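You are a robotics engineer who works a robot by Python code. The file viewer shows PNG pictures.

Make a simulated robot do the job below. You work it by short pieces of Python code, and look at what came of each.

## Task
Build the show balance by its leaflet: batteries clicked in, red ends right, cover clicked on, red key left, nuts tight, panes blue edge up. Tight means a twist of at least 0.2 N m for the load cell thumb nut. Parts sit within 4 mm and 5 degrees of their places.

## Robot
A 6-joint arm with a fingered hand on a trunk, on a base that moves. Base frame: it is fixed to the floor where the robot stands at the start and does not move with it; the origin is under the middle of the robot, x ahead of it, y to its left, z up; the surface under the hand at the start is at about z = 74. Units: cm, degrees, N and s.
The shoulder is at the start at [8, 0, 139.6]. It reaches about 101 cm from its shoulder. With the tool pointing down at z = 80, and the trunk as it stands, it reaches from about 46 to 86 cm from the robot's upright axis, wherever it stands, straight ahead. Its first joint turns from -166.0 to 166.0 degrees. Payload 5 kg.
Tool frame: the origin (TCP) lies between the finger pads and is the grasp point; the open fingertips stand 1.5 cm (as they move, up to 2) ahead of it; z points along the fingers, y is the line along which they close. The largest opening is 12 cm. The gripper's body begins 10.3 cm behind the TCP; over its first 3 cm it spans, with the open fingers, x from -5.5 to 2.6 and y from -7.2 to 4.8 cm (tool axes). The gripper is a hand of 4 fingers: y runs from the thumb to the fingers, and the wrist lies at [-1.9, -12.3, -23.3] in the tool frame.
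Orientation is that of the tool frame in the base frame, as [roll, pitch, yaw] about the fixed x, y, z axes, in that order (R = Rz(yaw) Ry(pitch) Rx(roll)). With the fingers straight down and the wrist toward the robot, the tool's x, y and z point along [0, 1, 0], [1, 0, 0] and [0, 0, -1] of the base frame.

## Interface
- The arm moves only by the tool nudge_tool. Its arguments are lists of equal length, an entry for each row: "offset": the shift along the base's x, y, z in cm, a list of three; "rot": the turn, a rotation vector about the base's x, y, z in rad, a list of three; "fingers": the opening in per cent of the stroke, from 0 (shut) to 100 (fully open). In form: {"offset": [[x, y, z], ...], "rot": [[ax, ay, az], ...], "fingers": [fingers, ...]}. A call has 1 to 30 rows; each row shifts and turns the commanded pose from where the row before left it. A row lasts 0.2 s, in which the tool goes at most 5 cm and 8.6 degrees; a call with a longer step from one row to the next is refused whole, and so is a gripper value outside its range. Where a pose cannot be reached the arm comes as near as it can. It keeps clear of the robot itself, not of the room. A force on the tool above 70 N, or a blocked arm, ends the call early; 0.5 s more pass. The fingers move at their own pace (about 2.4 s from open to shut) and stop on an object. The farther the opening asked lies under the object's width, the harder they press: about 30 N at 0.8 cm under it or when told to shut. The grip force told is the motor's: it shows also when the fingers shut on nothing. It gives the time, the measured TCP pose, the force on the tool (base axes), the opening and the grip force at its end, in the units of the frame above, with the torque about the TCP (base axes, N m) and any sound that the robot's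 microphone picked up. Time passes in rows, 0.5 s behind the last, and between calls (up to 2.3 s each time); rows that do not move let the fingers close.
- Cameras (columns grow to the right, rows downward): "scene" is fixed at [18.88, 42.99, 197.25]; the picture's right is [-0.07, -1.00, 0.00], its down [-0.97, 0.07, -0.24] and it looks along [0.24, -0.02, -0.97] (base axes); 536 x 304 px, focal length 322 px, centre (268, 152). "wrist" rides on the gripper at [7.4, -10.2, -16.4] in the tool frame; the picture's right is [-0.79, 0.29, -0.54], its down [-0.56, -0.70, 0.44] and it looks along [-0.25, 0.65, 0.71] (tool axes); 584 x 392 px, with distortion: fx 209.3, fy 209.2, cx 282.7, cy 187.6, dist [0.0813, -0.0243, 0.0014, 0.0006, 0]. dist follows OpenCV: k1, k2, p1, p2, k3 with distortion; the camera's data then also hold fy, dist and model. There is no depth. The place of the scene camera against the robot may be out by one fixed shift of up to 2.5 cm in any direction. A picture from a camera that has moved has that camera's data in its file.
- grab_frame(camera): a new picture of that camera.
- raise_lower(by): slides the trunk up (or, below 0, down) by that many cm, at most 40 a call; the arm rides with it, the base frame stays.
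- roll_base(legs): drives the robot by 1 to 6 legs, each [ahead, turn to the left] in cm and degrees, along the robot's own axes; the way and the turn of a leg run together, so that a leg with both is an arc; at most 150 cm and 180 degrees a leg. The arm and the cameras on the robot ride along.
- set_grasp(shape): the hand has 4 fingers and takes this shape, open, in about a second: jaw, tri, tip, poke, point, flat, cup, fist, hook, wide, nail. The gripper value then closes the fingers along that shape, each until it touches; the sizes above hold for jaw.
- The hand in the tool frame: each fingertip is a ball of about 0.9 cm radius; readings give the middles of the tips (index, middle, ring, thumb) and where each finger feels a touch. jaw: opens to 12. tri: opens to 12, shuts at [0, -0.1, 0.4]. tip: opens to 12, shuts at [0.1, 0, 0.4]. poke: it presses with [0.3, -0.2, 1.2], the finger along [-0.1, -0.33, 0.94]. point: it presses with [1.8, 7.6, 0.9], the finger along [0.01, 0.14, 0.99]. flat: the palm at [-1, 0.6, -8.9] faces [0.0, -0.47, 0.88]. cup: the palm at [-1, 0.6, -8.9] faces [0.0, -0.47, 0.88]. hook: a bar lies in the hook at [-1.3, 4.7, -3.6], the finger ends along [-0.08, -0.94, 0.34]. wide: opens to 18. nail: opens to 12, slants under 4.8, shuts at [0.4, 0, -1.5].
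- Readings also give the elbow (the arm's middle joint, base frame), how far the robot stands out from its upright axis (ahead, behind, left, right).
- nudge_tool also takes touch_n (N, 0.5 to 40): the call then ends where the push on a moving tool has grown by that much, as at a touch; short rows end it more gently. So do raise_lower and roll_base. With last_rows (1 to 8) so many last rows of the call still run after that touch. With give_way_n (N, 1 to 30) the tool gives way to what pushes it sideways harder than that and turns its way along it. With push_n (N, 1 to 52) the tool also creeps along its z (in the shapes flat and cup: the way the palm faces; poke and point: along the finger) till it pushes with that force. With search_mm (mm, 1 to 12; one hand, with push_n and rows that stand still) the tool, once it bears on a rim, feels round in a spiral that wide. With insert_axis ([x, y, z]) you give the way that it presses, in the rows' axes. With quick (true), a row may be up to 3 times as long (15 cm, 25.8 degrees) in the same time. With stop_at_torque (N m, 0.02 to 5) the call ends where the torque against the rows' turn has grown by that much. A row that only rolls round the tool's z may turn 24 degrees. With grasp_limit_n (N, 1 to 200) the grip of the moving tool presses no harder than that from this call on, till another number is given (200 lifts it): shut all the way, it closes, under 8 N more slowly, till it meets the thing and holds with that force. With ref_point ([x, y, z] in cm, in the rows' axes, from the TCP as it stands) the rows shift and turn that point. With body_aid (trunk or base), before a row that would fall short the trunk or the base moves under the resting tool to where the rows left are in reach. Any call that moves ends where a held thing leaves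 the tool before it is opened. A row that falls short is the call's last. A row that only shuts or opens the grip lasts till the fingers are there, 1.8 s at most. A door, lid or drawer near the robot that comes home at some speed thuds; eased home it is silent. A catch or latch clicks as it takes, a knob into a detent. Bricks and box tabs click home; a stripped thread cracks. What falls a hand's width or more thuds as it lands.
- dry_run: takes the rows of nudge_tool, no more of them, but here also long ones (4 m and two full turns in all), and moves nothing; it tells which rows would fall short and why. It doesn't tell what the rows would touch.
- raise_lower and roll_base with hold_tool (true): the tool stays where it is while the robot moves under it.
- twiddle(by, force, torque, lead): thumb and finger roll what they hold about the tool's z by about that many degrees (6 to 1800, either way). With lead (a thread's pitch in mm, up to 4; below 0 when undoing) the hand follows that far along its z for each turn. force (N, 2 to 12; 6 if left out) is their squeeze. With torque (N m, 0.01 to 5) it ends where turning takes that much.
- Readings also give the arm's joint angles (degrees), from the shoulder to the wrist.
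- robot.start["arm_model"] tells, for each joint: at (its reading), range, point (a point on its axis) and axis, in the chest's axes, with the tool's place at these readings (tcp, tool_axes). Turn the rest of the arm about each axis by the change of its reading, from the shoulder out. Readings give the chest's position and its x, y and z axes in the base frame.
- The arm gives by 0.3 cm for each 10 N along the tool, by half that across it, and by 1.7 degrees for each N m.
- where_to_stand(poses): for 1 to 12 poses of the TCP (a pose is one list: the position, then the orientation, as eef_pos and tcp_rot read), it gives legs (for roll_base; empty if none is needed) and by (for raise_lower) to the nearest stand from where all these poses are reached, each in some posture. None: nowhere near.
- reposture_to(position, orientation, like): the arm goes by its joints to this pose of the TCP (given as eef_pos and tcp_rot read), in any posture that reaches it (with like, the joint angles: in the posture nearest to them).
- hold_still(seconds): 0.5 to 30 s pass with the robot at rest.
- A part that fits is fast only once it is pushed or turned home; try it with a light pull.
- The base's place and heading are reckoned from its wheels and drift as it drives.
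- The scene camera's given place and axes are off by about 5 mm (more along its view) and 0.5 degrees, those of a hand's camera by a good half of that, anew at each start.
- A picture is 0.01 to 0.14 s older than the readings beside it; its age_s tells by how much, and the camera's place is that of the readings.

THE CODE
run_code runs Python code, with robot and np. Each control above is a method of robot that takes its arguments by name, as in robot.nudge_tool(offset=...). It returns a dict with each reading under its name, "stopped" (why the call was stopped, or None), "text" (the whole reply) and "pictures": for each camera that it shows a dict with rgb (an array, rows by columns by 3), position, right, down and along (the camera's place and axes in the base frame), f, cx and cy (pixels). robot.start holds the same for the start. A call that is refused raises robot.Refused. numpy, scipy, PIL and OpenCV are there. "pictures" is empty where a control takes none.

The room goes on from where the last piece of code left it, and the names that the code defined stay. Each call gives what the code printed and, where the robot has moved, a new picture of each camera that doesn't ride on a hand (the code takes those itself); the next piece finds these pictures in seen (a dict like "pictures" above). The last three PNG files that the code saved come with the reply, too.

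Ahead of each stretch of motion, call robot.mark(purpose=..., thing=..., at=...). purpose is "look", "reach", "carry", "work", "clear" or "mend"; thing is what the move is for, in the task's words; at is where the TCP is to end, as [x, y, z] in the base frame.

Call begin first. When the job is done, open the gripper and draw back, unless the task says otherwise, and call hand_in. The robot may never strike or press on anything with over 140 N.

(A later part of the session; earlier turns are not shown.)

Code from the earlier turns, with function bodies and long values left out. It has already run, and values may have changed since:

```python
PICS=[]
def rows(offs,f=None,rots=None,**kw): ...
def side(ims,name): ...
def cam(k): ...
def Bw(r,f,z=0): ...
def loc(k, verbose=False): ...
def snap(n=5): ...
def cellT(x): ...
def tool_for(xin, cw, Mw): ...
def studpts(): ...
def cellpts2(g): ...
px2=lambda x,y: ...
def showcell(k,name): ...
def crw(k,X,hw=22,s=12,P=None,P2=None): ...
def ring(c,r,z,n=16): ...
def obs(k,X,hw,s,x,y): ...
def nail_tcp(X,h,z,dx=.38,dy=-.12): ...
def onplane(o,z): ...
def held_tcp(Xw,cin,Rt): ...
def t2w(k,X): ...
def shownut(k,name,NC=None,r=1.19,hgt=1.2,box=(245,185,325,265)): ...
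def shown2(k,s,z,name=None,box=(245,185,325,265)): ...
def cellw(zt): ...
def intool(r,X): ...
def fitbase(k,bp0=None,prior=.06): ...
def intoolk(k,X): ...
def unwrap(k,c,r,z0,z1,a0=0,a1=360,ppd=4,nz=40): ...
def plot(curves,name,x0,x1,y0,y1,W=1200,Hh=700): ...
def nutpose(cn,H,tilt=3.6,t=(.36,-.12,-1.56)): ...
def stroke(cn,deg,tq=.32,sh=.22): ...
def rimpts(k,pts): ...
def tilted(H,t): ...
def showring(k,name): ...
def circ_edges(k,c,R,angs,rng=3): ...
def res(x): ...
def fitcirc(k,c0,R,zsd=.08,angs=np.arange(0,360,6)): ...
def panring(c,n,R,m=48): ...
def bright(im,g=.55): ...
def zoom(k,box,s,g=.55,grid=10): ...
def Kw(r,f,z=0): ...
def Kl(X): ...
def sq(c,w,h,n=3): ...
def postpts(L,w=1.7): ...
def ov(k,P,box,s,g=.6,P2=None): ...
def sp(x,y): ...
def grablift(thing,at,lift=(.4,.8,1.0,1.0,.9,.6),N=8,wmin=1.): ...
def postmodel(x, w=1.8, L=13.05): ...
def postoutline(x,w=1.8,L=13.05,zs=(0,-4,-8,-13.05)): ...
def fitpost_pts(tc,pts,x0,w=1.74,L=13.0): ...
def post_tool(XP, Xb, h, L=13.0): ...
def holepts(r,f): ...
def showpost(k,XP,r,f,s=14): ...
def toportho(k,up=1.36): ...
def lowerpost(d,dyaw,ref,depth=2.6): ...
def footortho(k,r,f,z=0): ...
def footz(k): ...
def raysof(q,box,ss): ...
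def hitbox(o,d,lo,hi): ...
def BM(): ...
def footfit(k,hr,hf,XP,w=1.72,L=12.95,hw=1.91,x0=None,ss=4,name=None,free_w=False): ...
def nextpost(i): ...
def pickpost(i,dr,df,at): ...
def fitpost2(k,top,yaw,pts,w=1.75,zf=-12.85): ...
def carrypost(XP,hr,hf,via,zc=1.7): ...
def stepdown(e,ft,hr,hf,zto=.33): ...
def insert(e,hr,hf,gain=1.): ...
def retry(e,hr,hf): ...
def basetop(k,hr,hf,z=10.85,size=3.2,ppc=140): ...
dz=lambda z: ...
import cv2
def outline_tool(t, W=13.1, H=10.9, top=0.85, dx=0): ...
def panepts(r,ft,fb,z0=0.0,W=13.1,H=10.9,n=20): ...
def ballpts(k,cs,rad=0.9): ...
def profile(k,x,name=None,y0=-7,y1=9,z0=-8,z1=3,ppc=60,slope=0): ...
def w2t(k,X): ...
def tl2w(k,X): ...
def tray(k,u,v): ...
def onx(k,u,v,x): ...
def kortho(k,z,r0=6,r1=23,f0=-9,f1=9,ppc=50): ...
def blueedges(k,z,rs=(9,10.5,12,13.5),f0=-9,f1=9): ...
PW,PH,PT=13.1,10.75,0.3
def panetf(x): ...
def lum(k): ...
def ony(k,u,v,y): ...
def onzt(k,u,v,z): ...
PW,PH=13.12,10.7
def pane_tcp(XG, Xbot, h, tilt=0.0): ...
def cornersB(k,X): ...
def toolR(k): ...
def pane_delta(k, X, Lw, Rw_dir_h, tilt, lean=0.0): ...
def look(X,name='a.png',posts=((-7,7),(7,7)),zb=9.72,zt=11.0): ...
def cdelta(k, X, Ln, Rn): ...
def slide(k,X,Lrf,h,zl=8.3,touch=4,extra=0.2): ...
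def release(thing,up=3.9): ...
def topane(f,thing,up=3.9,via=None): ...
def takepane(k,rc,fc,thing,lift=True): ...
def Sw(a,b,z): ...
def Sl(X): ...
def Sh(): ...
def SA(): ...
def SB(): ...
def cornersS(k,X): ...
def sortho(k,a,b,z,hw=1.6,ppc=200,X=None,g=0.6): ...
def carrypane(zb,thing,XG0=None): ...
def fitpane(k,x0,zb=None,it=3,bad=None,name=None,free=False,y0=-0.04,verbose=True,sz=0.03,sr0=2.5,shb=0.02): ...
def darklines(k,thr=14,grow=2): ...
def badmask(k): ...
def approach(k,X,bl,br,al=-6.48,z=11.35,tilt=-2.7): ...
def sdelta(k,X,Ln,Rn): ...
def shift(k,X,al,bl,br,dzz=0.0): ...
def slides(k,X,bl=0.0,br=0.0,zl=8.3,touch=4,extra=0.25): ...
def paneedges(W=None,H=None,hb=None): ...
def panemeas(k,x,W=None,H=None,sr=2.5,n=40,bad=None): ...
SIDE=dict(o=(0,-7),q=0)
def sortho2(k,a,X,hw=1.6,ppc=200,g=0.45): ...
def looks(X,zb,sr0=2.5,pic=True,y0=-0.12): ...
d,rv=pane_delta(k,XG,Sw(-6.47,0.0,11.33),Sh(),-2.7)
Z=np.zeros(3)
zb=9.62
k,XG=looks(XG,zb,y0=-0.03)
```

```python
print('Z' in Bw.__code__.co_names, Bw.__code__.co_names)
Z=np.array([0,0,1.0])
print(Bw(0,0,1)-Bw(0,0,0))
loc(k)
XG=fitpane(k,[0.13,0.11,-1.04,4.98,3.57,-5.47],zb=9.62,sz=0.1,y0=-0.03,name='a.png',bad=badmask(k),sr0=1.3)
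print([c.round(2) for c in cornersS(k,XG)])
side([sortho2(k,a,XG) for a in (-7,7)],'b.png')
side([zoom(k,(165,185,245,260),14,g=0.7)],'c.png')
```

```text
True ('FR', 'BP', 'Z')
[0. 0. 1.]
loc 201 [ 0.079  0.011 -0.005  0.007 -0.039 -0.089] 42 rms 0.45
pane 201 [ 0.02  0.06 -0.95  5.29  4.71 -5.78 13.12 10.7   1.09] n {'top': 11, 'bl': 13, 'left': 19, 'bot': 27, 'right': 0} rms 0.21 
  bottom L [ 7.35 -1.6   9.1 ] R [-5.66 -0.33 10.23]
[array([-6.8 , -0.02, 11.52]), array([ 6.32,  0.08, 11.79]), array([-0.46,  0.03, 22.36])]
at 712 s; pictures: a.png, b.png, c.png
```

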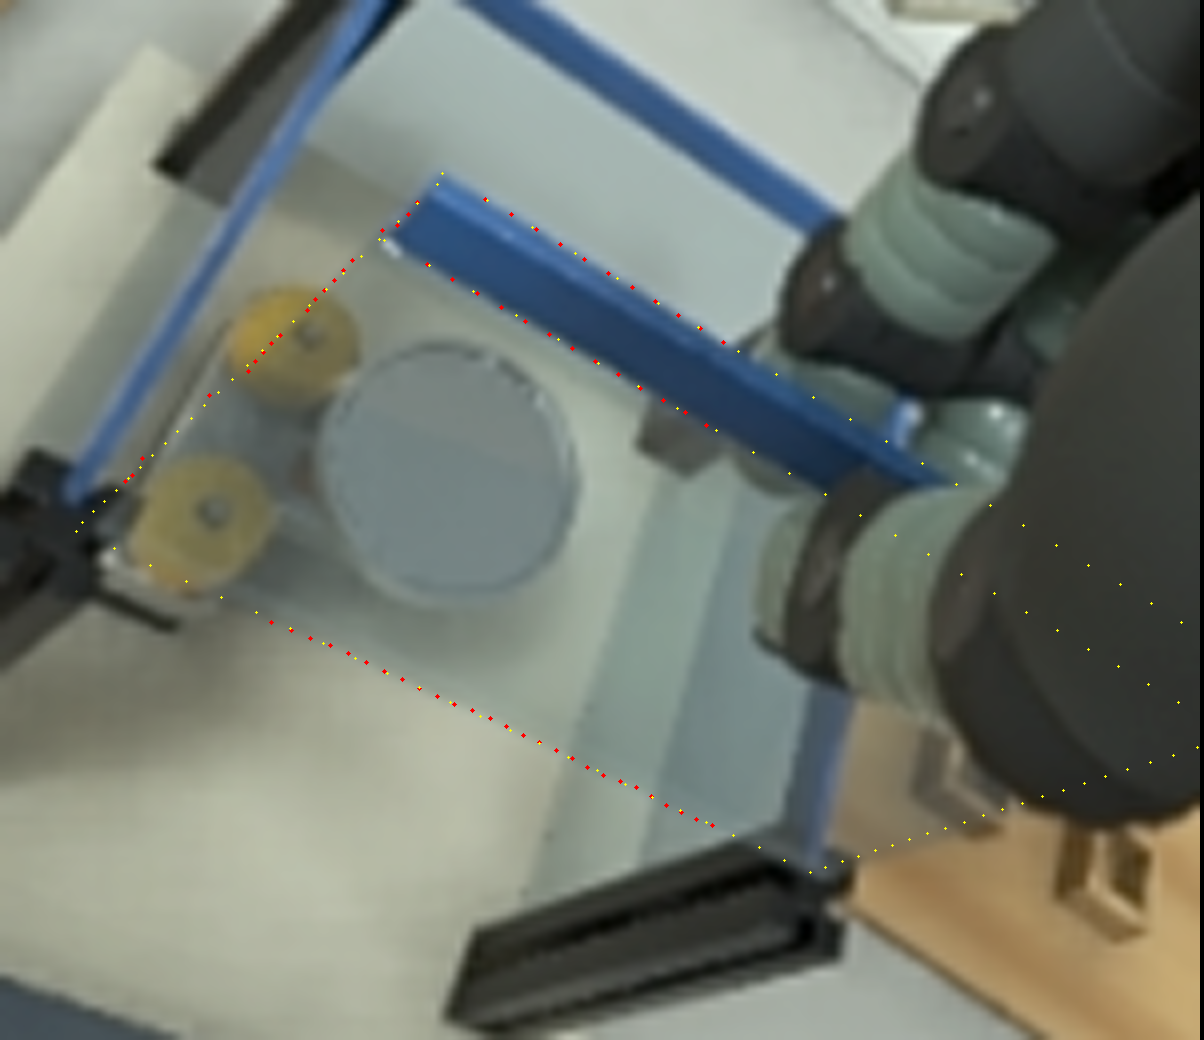

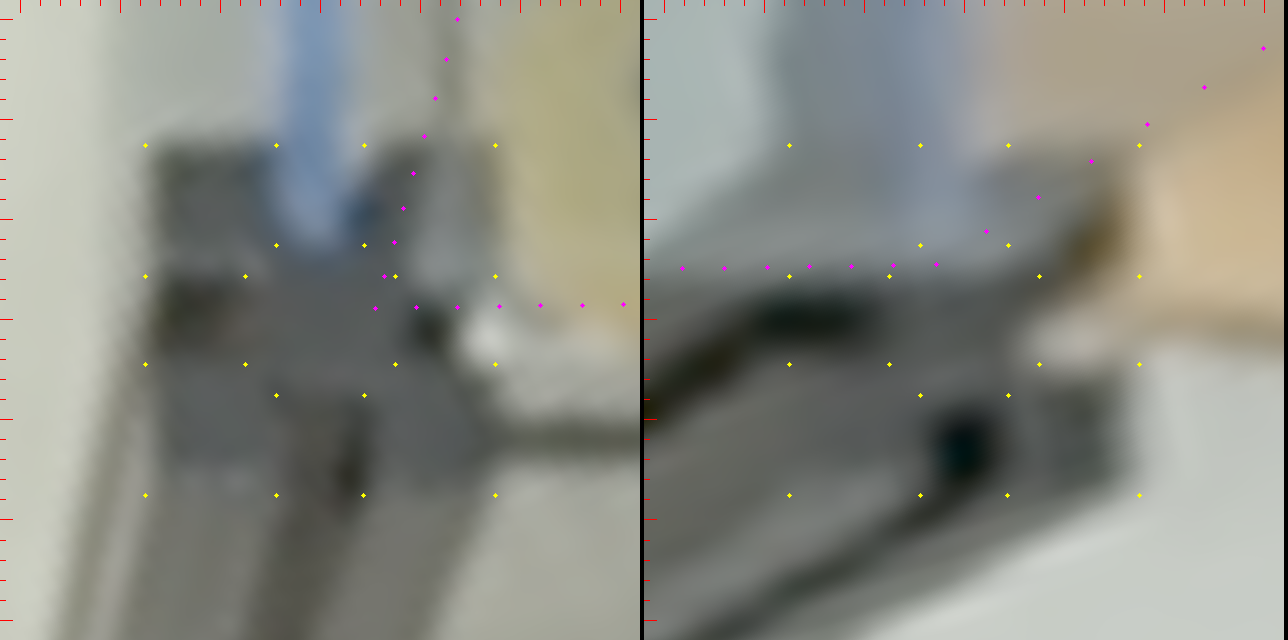

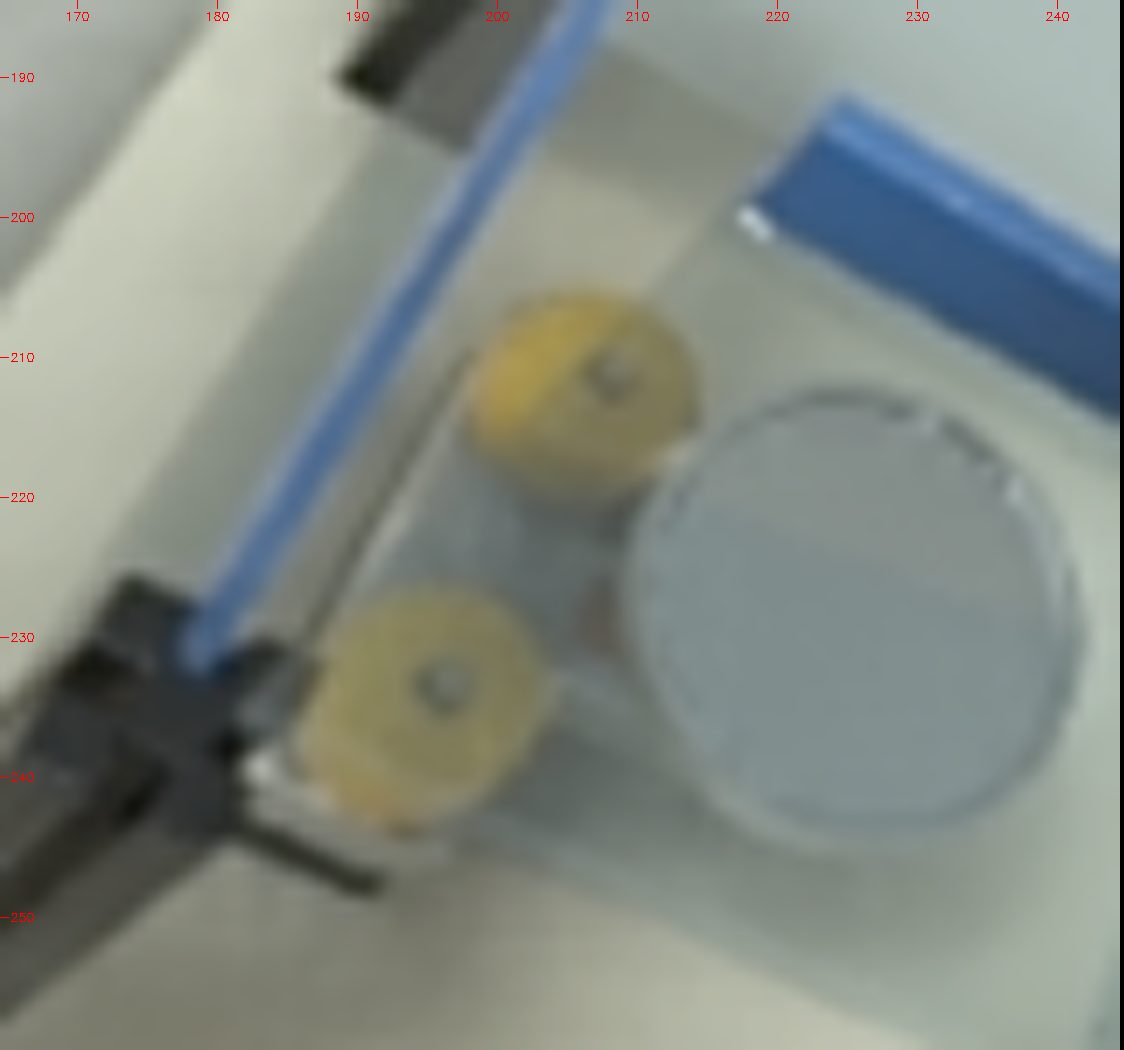

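```python
_bm=badmask
def badmask(k):
    m=_bm(k).astype(np.uint8)
    if SIDE['o']==(0,-7):
        cv2.fillPoly(m,[np.array([(170,219),(201,219),(201,250),(170,250)],np.int32)],1)
    return m>0
XG=fitpane(k,[0.13,0.11,-1.04,4.98,3.57,-5.47],zb=9.62,sz=0.1,y0=-0.03,name='a.png',bad=badmask(k),sr0=1.5)
print([c.round(2) for c in cornersS(k,XG)])
side([sortho2(k,a,XG) for a in (-7,7)],'b.png')
X198=fitpane(198,[0.14,0.09,-0.96,4.21,-0.27,-2.93],zb=9.75,sz=0.1,y0=-0.05,bad=badmask(198),sr0=1.5)
print([c.round(2) for c in cornersS(198,X198)])
```

```text
pane 201 [ 0.05  0.   -1.06  5.13  3.54 -5.12 13.12 10.7   1.09] n {'top': 11, 'bl': 13, 'left': 15, 'bot': 26, 'right': 5} rms 0.20 
  bottom L [ 7.19 -1.55  9.14] R [-5.86 -0.42 10.  ]
[array([-6.63,  0.02, 11.5 ]), array([ 6.47, -0.04, 12.03]), array([-0.51, -0.03, 22.46])]
pane 198 [ 0.12  0.01 -1.05  3.91  0.31 -2.97 13.12 10.7   1.09] n {'top': 12, 'bl': 13, 'left': 14, 'bot': 24, 'right': 6} rms 0.17 
  bottom L [ 6.71 -1.06  9.57] R [-6.39 -0.38  9.67]
[array([-6.61,  0.01, 11.61]), array([ 6.5 , -0.01, 12.12]), array([-0.47, -0.09, 22.56])]
at 712 s; pictures: a.png, b.png
```

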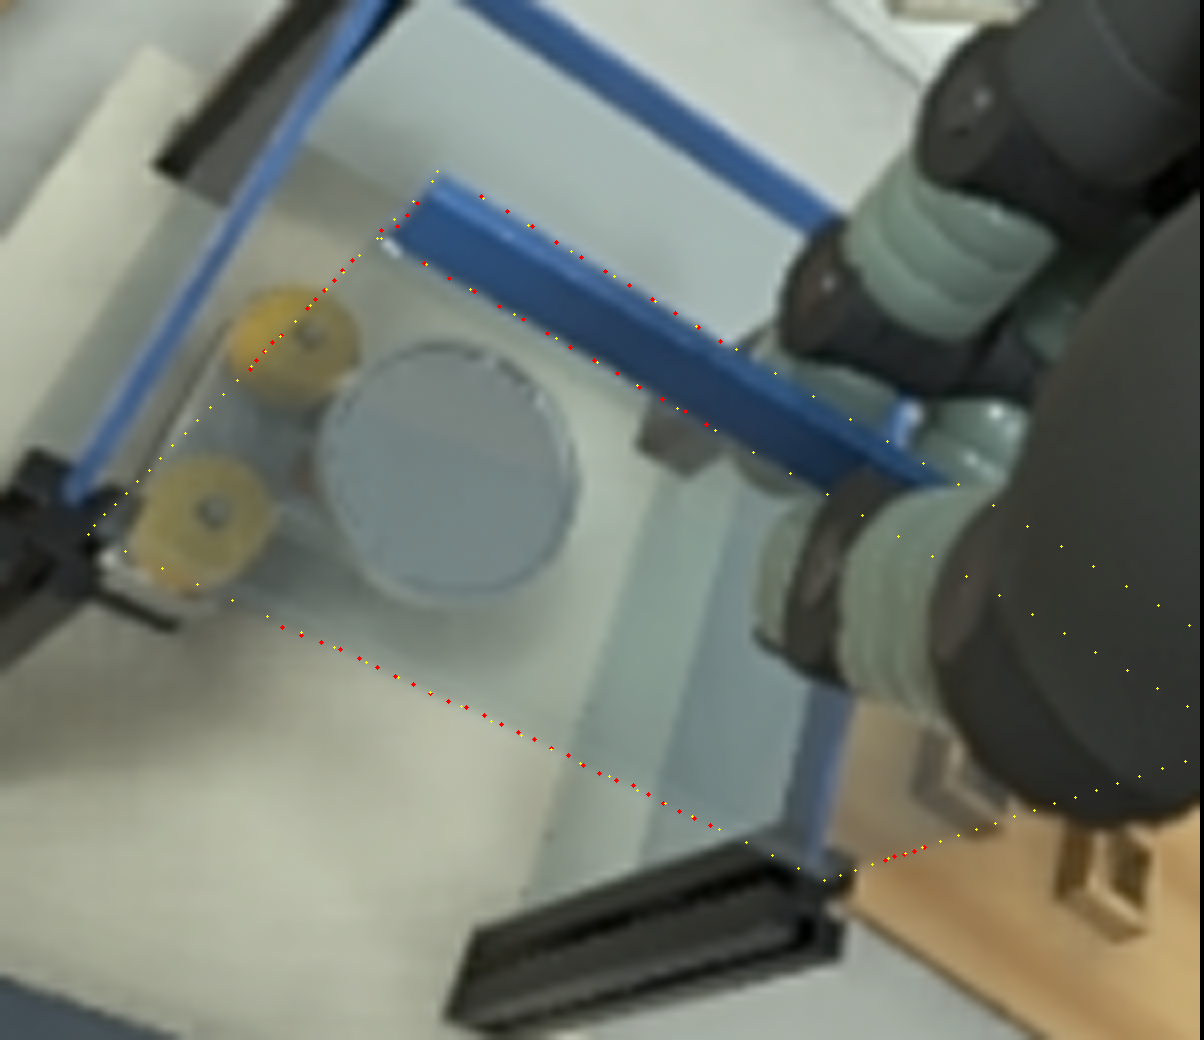

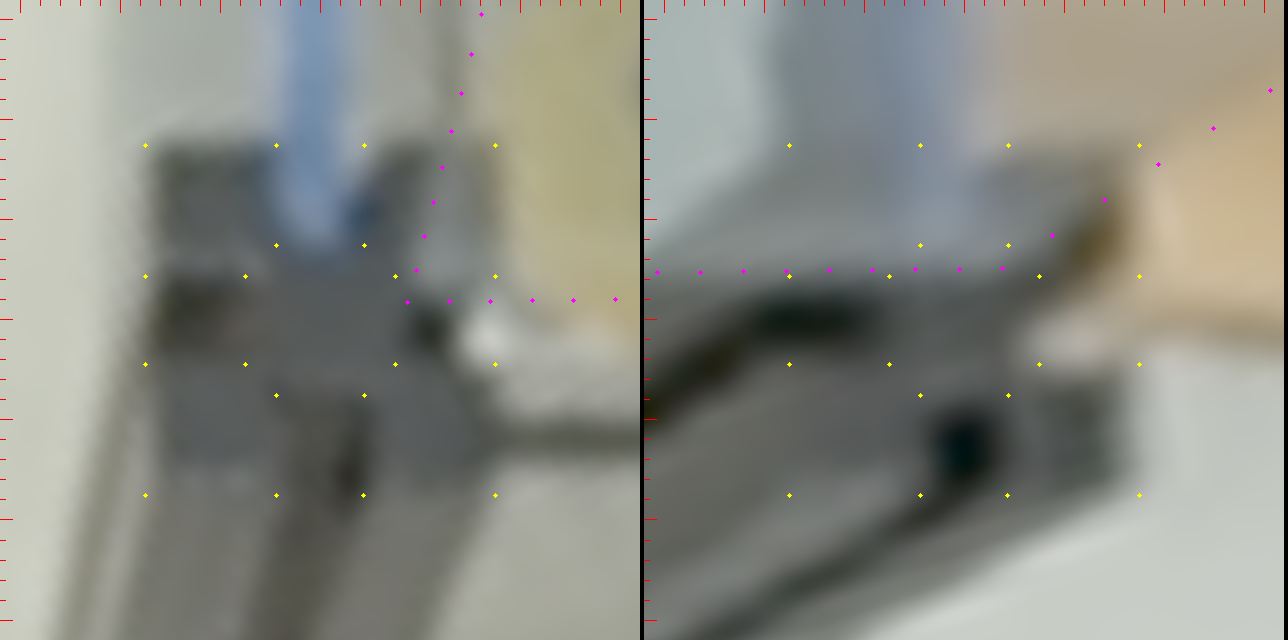

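```python
r=shift(k,XG,-6.42,0.01,0.0,dzz=-0.25)
k,XG=looks(XG,zb,y0=-0.03,sr0=1.5)
```

```text
[ 0.1  -0.19 -0.25] [-0.    0.01  0.25]
t712.5 pos [44.25, 28.12, 99.1] h 18.0 z [0.122, -0.063, -0.99] F [-0.2, -0.9, -0.3] M [-0.01, -0.01, 0.03] w 0.0 gf 14.6 stop: None
    fingertips: [[1.22, 0.62, 0.54], [-1.12, 0.83, 0.53], [-3.26, -0.48, -7.79], [0.06, -0.8, 0.29]]
    touch: [[1.21, 0.0, 0.39], [-1.2, 0.2, 0.35], -, [0.09, -0.28, 0.42]]
    joints allow a turn about the tool's z of: [60.0, -110.0]
pic 202
loc 202 [ 0.058  0.03   0.047 -0.003 -0.024 -0.078] 42 rms 0.49
pane 202 [ 0.07 -0.04 -1.12  4.96  3.75 -5.14 13.12 10.7   1.09] n {'top': 11, 'bl': 13, 'left': 15, 'bot': 25, 'right': 6} rms 0.21 
  bottom L [ 7.25 -1.56  9.06] R [-5.8  -0.42  9.97]
corners [array([-6.49,  0.06, 11.3 ]), array([ 6.62, -0.  , 11.79]), array([-0.33, -0.03, 22.24])]
at 713 s; pictures: scene, a.png, b.png
```

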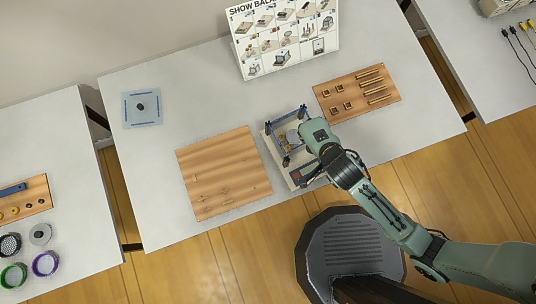

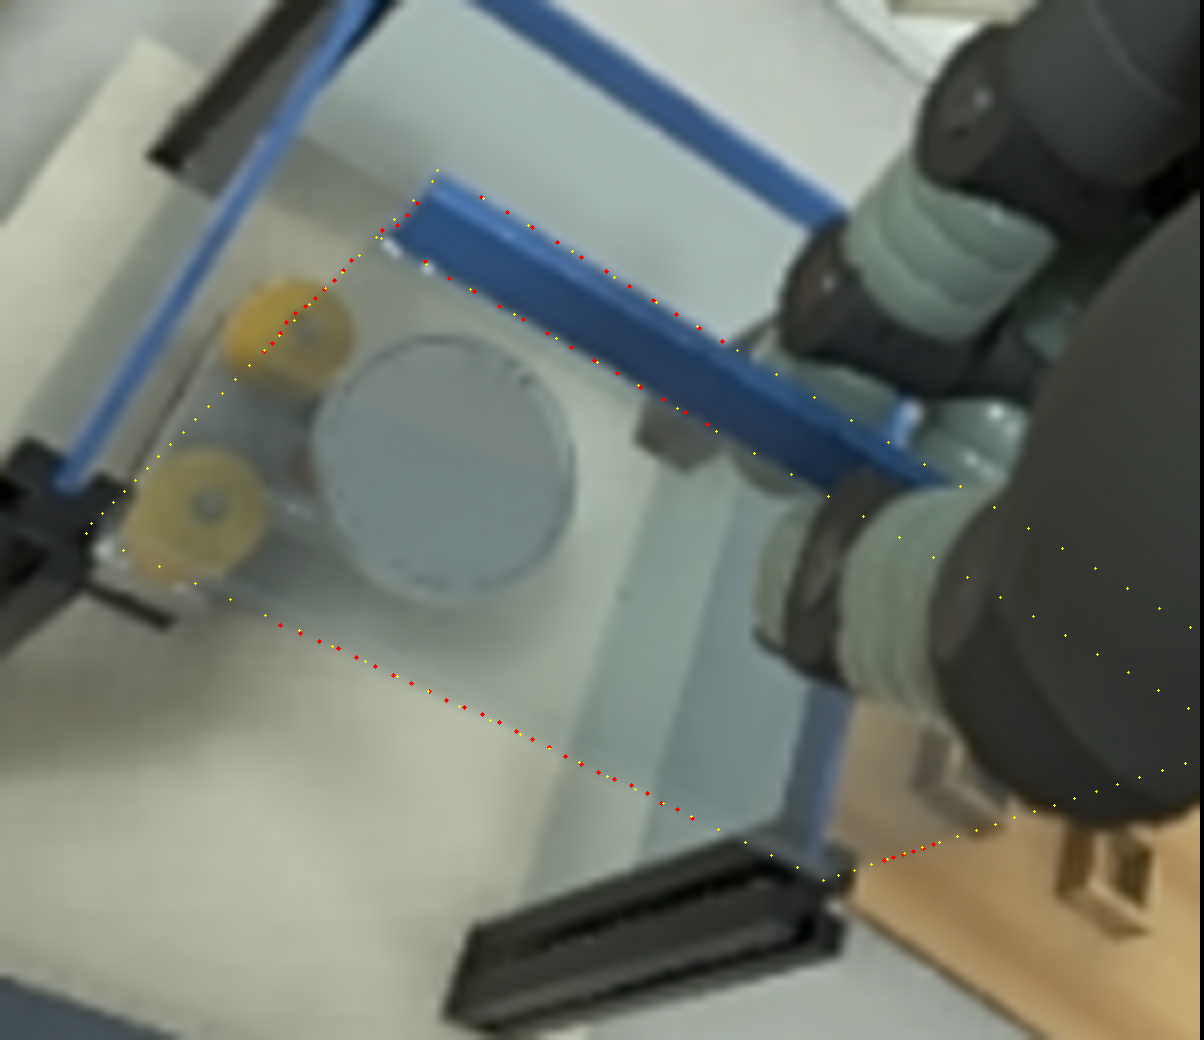

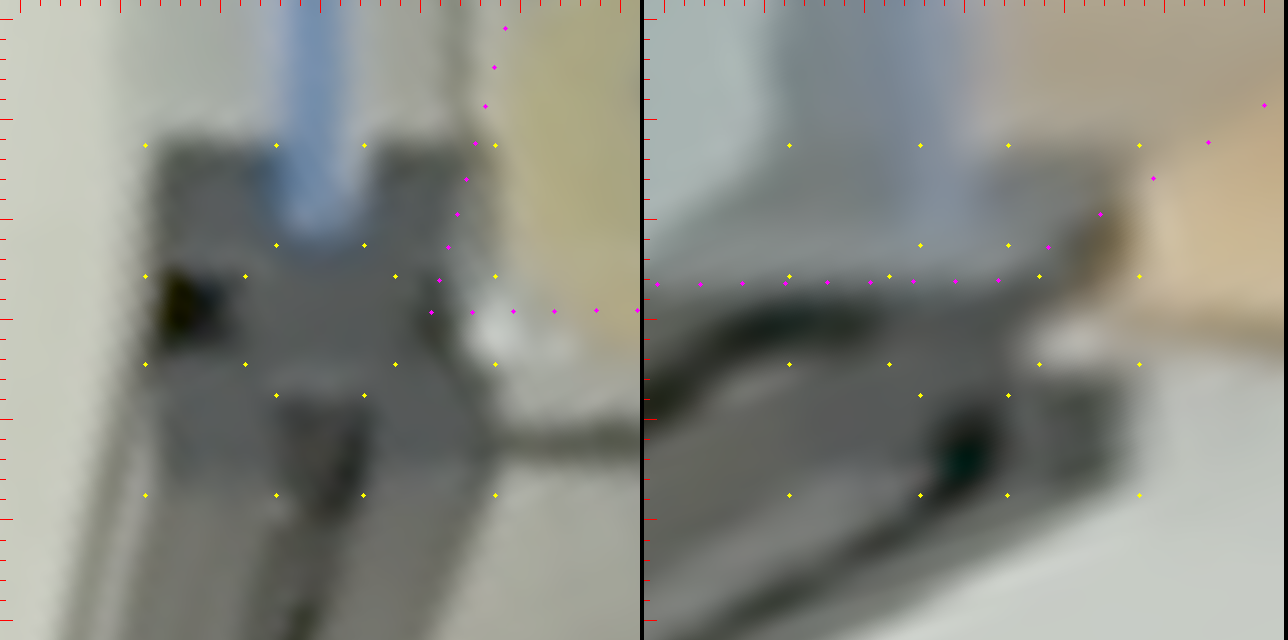

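```python
r=rows([dz(-0.12)+0.03*SA()-0.015*SB()]+[dz(-0.12)]*4,0,touch_n=2.0)
k,XG=looks(XG,zb,y0=-0.03,sr0=2.0)
```

```text
t713.9 pos [44.23, 28.13, 98.49] h 18.0 z [0.122, -0.063, -0.99] F [-0.2, -0.8, 0.0] M [0.01, 0.01, 0.0] w 0.0 gf 14.7 stop: None
    fingertips: [[1.22, 0.62, 0.54], [-1.12, 0.83, 0.53], [-3.26, -0.48, -7.79], [0.06, -0.8, 0.29]]
    touch: [[1.2, 0.03, 0.38], [-1.26, 0.24, 0.4], -, [0.12, -0.22, 0.39]]
    joints allow a turn about the tool's z of: [60.0, -110.0]
pic 203
loc 203 [ 0.08   0.047  0.035  0.002 -0.022 -0.01 ] 41 rms 0.42
pane 203 [ 0.03  0.04 -1.03  5.14  3.44 -4.97 13.12 10.7   1.1 ] n {'top': 11, 'bl': 13, 'left': 9, 'bot': 25, 'right': 6} rms 0.21 
  bottom L [ 7.16 -1.49  9.19] R [-5.89 -0.39 10.03]
corners [array([-6.29,  0.05, 10.57]), array([ 6.82, -0.03, 11.12]), array([-0.19, -0.01, 21.54])]
at 714 s; pictures: scene, a.png, b.png
```

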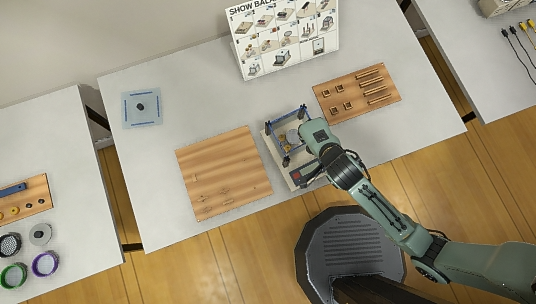

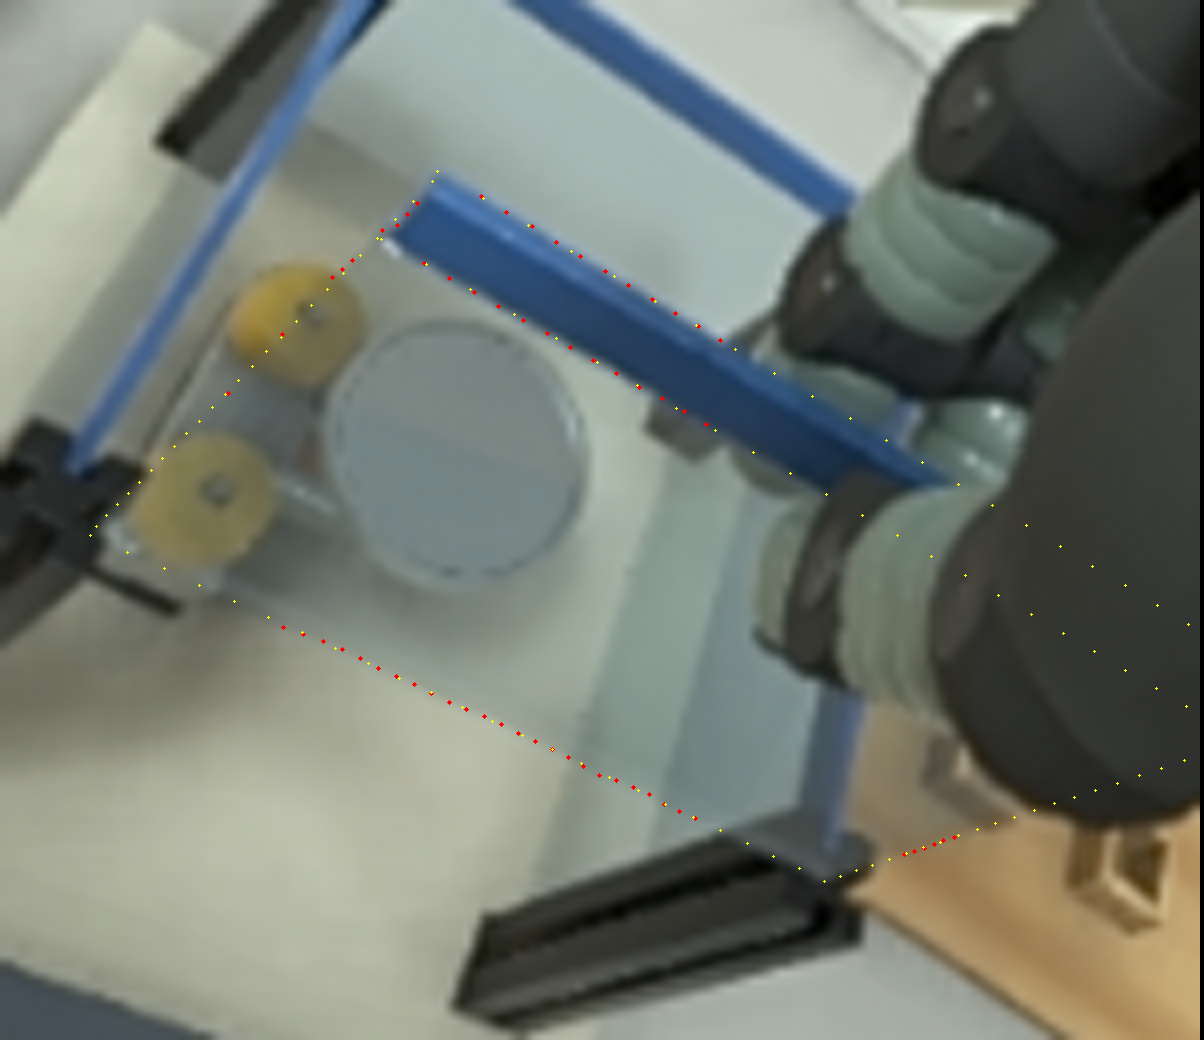

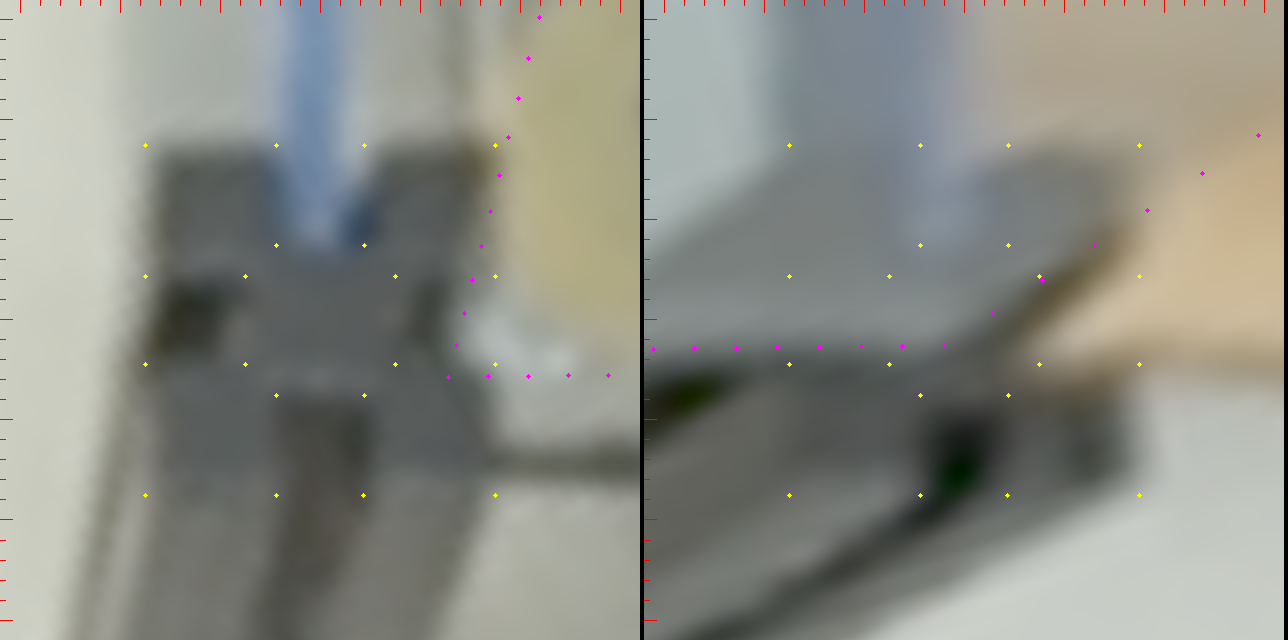

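```python
d=-0.36*SA()+0.02*SB()+dz(0.03)
r=rows([d/3]*3+[dz(0)],0)
k,XG=looks(XG,zb,y0=-0.03,sr0=2.0,pic=False)
```

```text
t714.7 pos [44.2, 28.38, 98.45] h 18.0 z [0.122, -0.063, -0.99] F [0.1, 0.7, -1.6] M [0.02, 0.02, -0.02] w 0.0 gf 15.0 stop: None
    fingertips: [[1.22, 0.62, 0.54], [-1.07, 0.83, 0.41], [-3.26, -0.48, -7.79], [0.11, -1.03, 0.33]]
    touch: [[1.19, 0.04, 0.46], [-1.17, 0.12, 0.45], -, [0.09, -0.26, 0.44]]
    joints allow a turn about the tool's z of: [60.0, -110.0]
pic 204
loc 204 [ 0.044  0.056 -0.022  0.011 -0.009 -0.052] 41 rms 0.43
pane 204 [ 0.04 -0.07 -1.19  4.95  2.91 -4.45 13.12 10.7   1.09] n {'top': 11, 'bl': 12, 'left': 12, 'bot': 26, 'right': 5} rms 0.18 
  bottom L [ 7.08 -1.5   9.1 ] R [-5.99 -0.51  9.81]
corners [array([-6.61,  0.08, 10.56]), array([ 6.49, -0.14, 11.23]), array([-0.6 , -0.08, 21.58])]
at 715 s; pictures: scene, b.png
```

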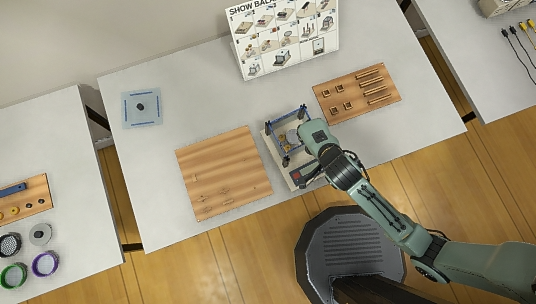

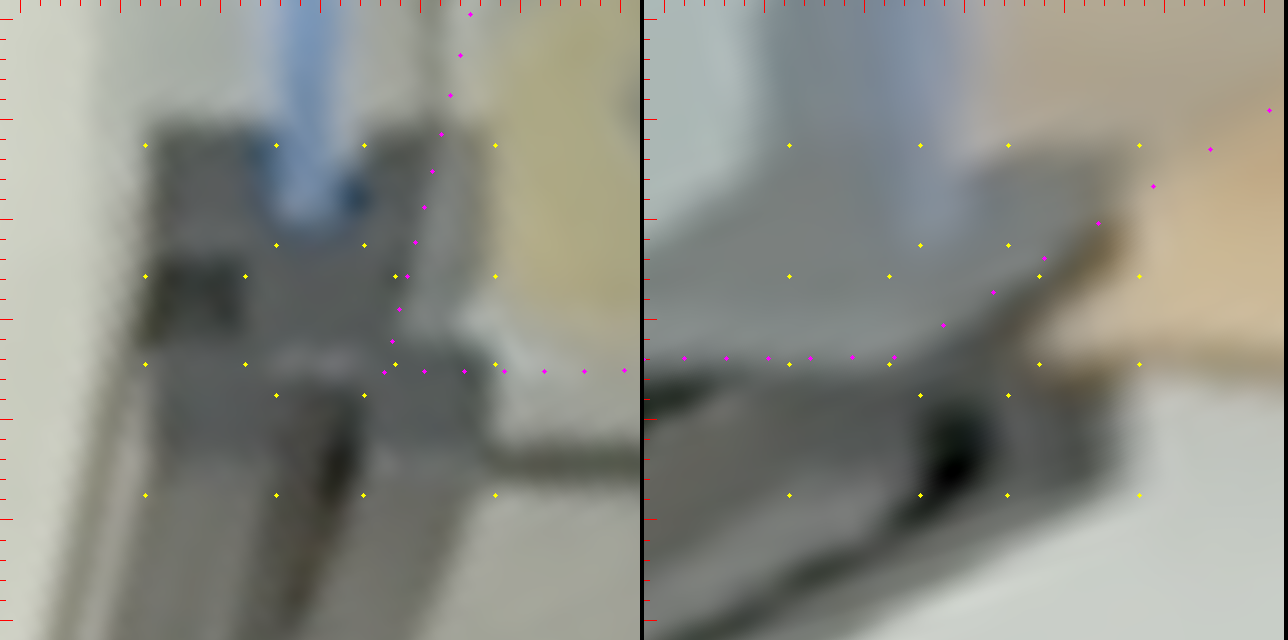

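```python
r=shift(k,XG,-6.73,0.04,0.0)
k,XG=looks(XG,zb,y0=-0.03,sr0=2.0,pic=False)
```

```text
[-0.    0.13 -0.  ] [-0.02  0.04  0.77]
t715.4 pos [44.23, 28.6, 98.45] h 18.9 z [0.123, -0.065, -0.99] F [-0.3, -0.6, 0.2] M [-0.02, 0.0, -0.01] w 0.0 gf 14.7 stop: None
    fingertips: [[1.22, 0.62, 0.54], [-1.07, 0.83, 0.41], [-3.26, -0.48, -7.79], [0.11, -1.03, 0.33]]
    touch: [[1.18, 0.02, 0.47], [-1.17, 0.12, 0.41], -, [0.0, -0.19, 0.42]]
    joints allow a turn about the tool's z of: [70.0, -110.0]
pic 205
loc 205 [ 0.003  0.005  0.002 -0.009  0.    -0.012] 42 rms 0.34
pane 205 [ 0.12  0.04 -1.08  5.05  2.65 -4.28 13.12 10.7   1.1 ] n {'top': 11, 'bl': 13, 'left': 16, 'bot': 26, 'right': 3} rms 0.16 
  bottom L [ 7.11 -1.4   9.24] R [-5.96 -0.45  9.89]
corners [array([-6.64,  0.12, 10.48]), array([ 6.45,  0.06, 11.25]), array([-0.72,  0.08, 21.55])]
at 715 s; pictures: scene, b.png
```

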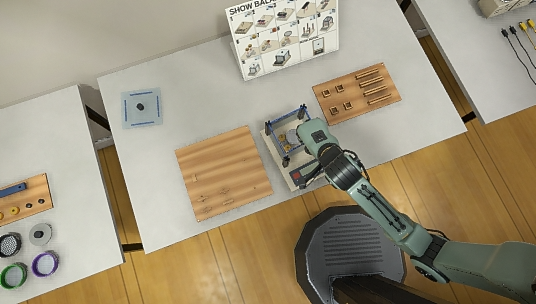

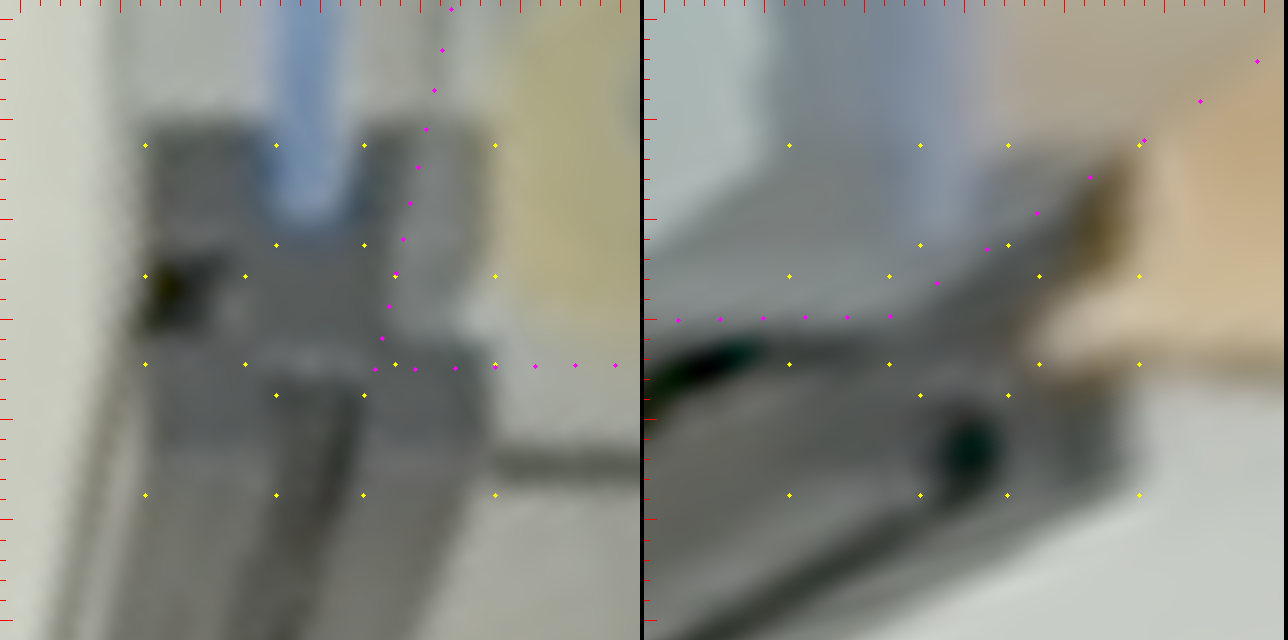

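```python
r=rows([-0.06*SA()-0.025*SB()]*2+[dz(-0.12)]*5,0,touch_n=2.0)
k,XG=looks(XG,zb,y0=-0.03,sr0=2.0)
```

```text
t717.2 pos [44.11, 28.64, 97.92] h 18.9 z [0.123, -0.065, -0.99] F [-0.1, 0.0, -0.4] M [-0.01, 0.02, -0.02] w 0.0 gf 14.8 stop: None
    fingertips: [[1.22, 0.62, 0.54], [-1.07, 0.83, 0.41], [-3.26, -0.48, -7.79], [0.11, -1.03, 0.33]]
    touch: [[1.18, -0.08, 0.41], [-1.2, 0.11, 0.34], -, [0.1, -0.31, 0.41]]
    joints allow a turn about the tool's z of: [70.0, -110.0]
pic 206
loc 206 [ 0.118  0.007  0.025 -0.008 -0.04  -0.034] 40 rms 0.43
pane 206 [ 0.16  0.   -1.03  4.82  2.98 -3.98 13.12 10.7   1.09] n {'top': 11, 'bl': 13, 'left': 10, 'bot': 26, 'right': 2} rms 0.15 
  bottom L [ 7.22 -1.36  9.26] R [-5.86 -0.48  9.98]
corners [array([-6.79,  0.13,  9.93]), array([ 6.31, -0.  , 10.63]), array([-0.81, -0.  , 20.97])]
at 717 s; pictures: scene, a.png, b.png
```

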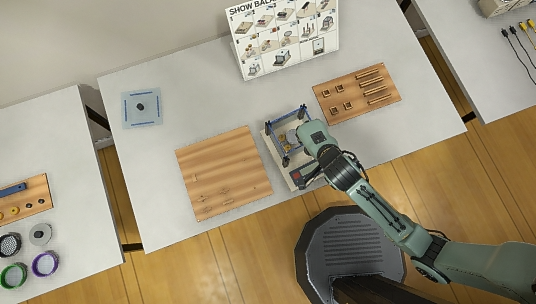

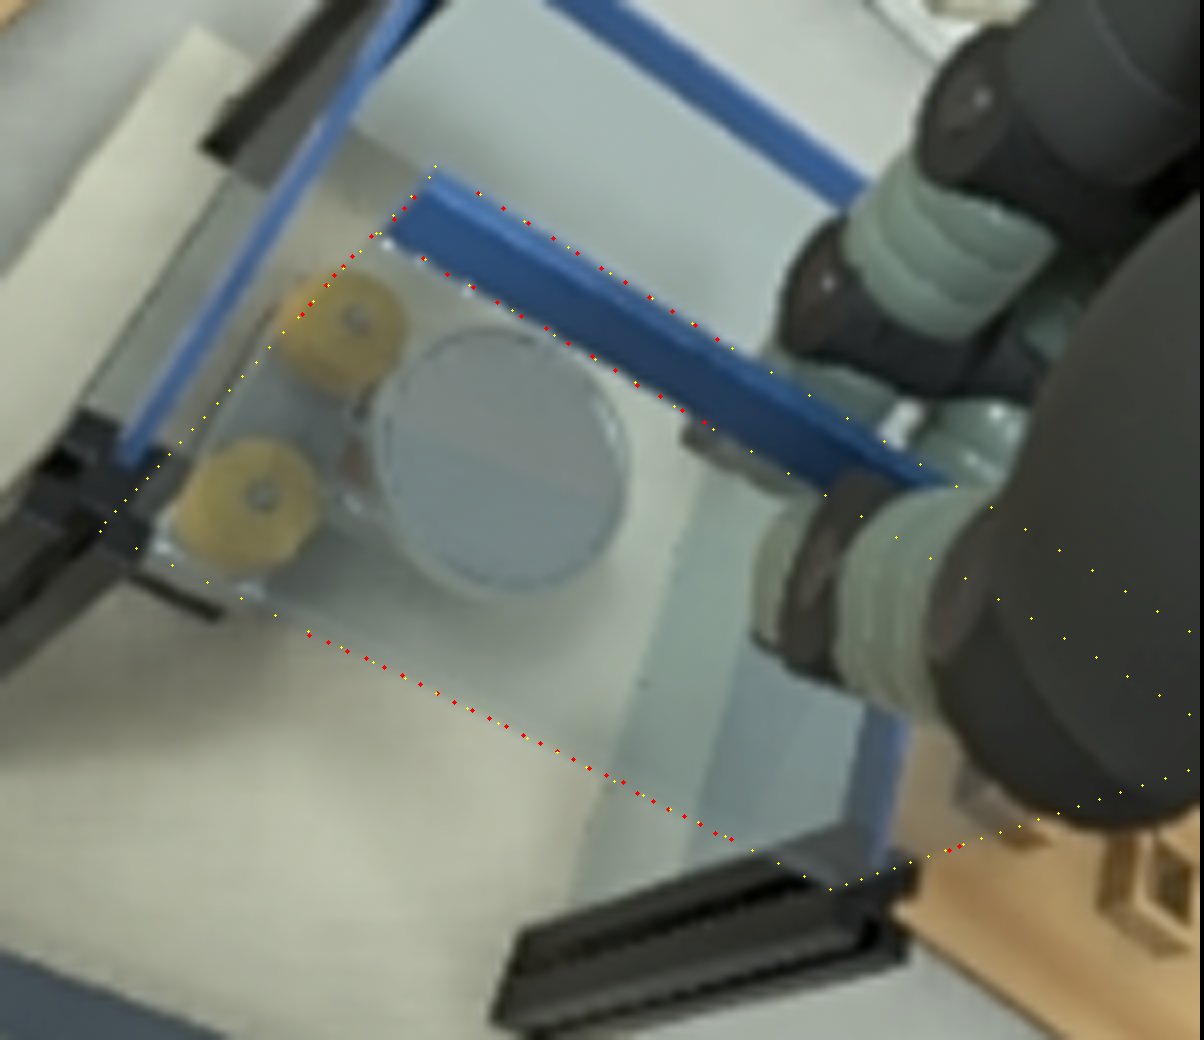

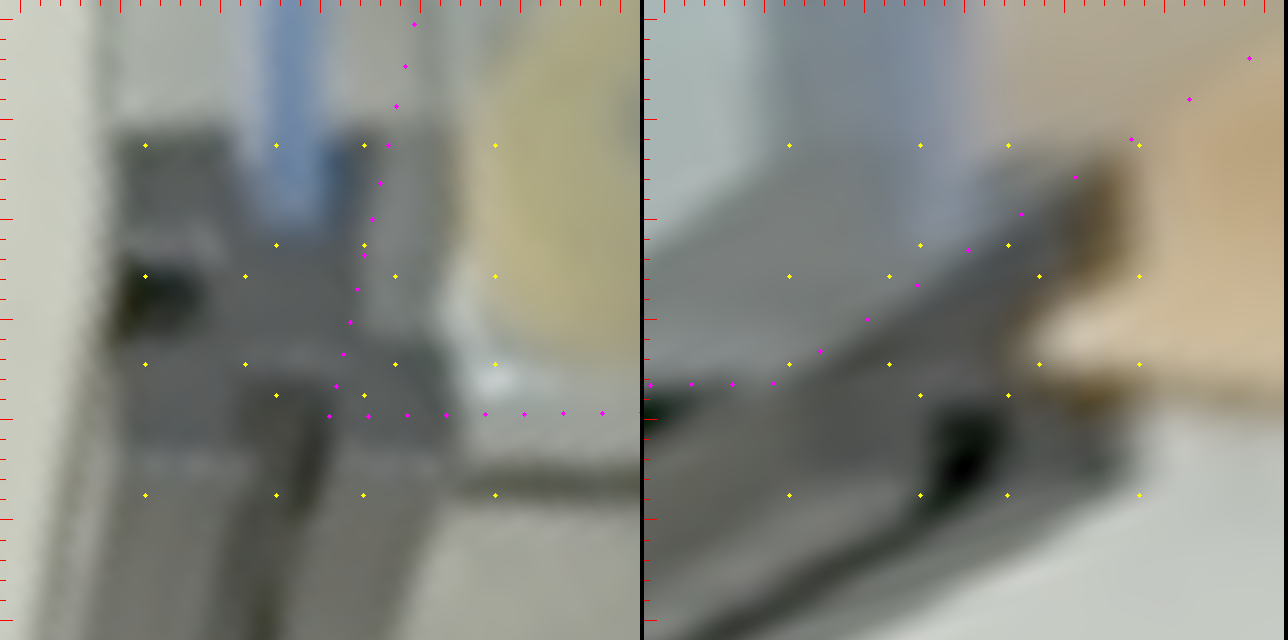

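```python
r=slides(k,XG,bl=0.02,br=0.0)
snap(7);k=len(PICS)-1;loc(k)
print('TCP over base',Sl(toolR(k)[0]))
side([zoom(k,(150,120,350,310),5,g=0.8)],'a.png')
side([sortho(k,a,0,11.0) for a in (-7,7)],'b.png')
```

```text
[ 0.3  -0.7  -1.98] [2.66 1.53 0.5 ]
t722.9 pos [44.42, 27.9, 87.64] h 19.1 z [0.098, -0.018, -0.995] F [0.9, 0.3, 0.3] M [0.04, 0.0, 0.03] w 0.0 gf 15.3 stop: stopped in row 25: the force on the tool changed by as much as was asked; the commanded pose now lies on the row's line, as far along as the tool got
    fingertips: [[1.22, 0.62, 0.54], [-1.07, 0.83, 0.41], [-3.26, -0.48, -7.79], [0.11, -1.03, 0.33]]
    touch: [[1.23, -0.04, 0.41], [-1.1, 0.13, 0.34], -, [0.15, -0.29, 0.41]]
    joints allow a turn about the tool's z of: [100.0, -150.0]
    stopped in row 25: the force on the tool changed by as much as was asked; the commanded pose now lies on the row's line, as far along as the tool got
pic 207
loc 207 [ 0.081  0.058  0.025  0.002 -0.015 -0.001] 33 rms 0.42
TCP over base [0.131 0.161 9.736]
at 723 s; pictures: scene, a.png, b.png
```

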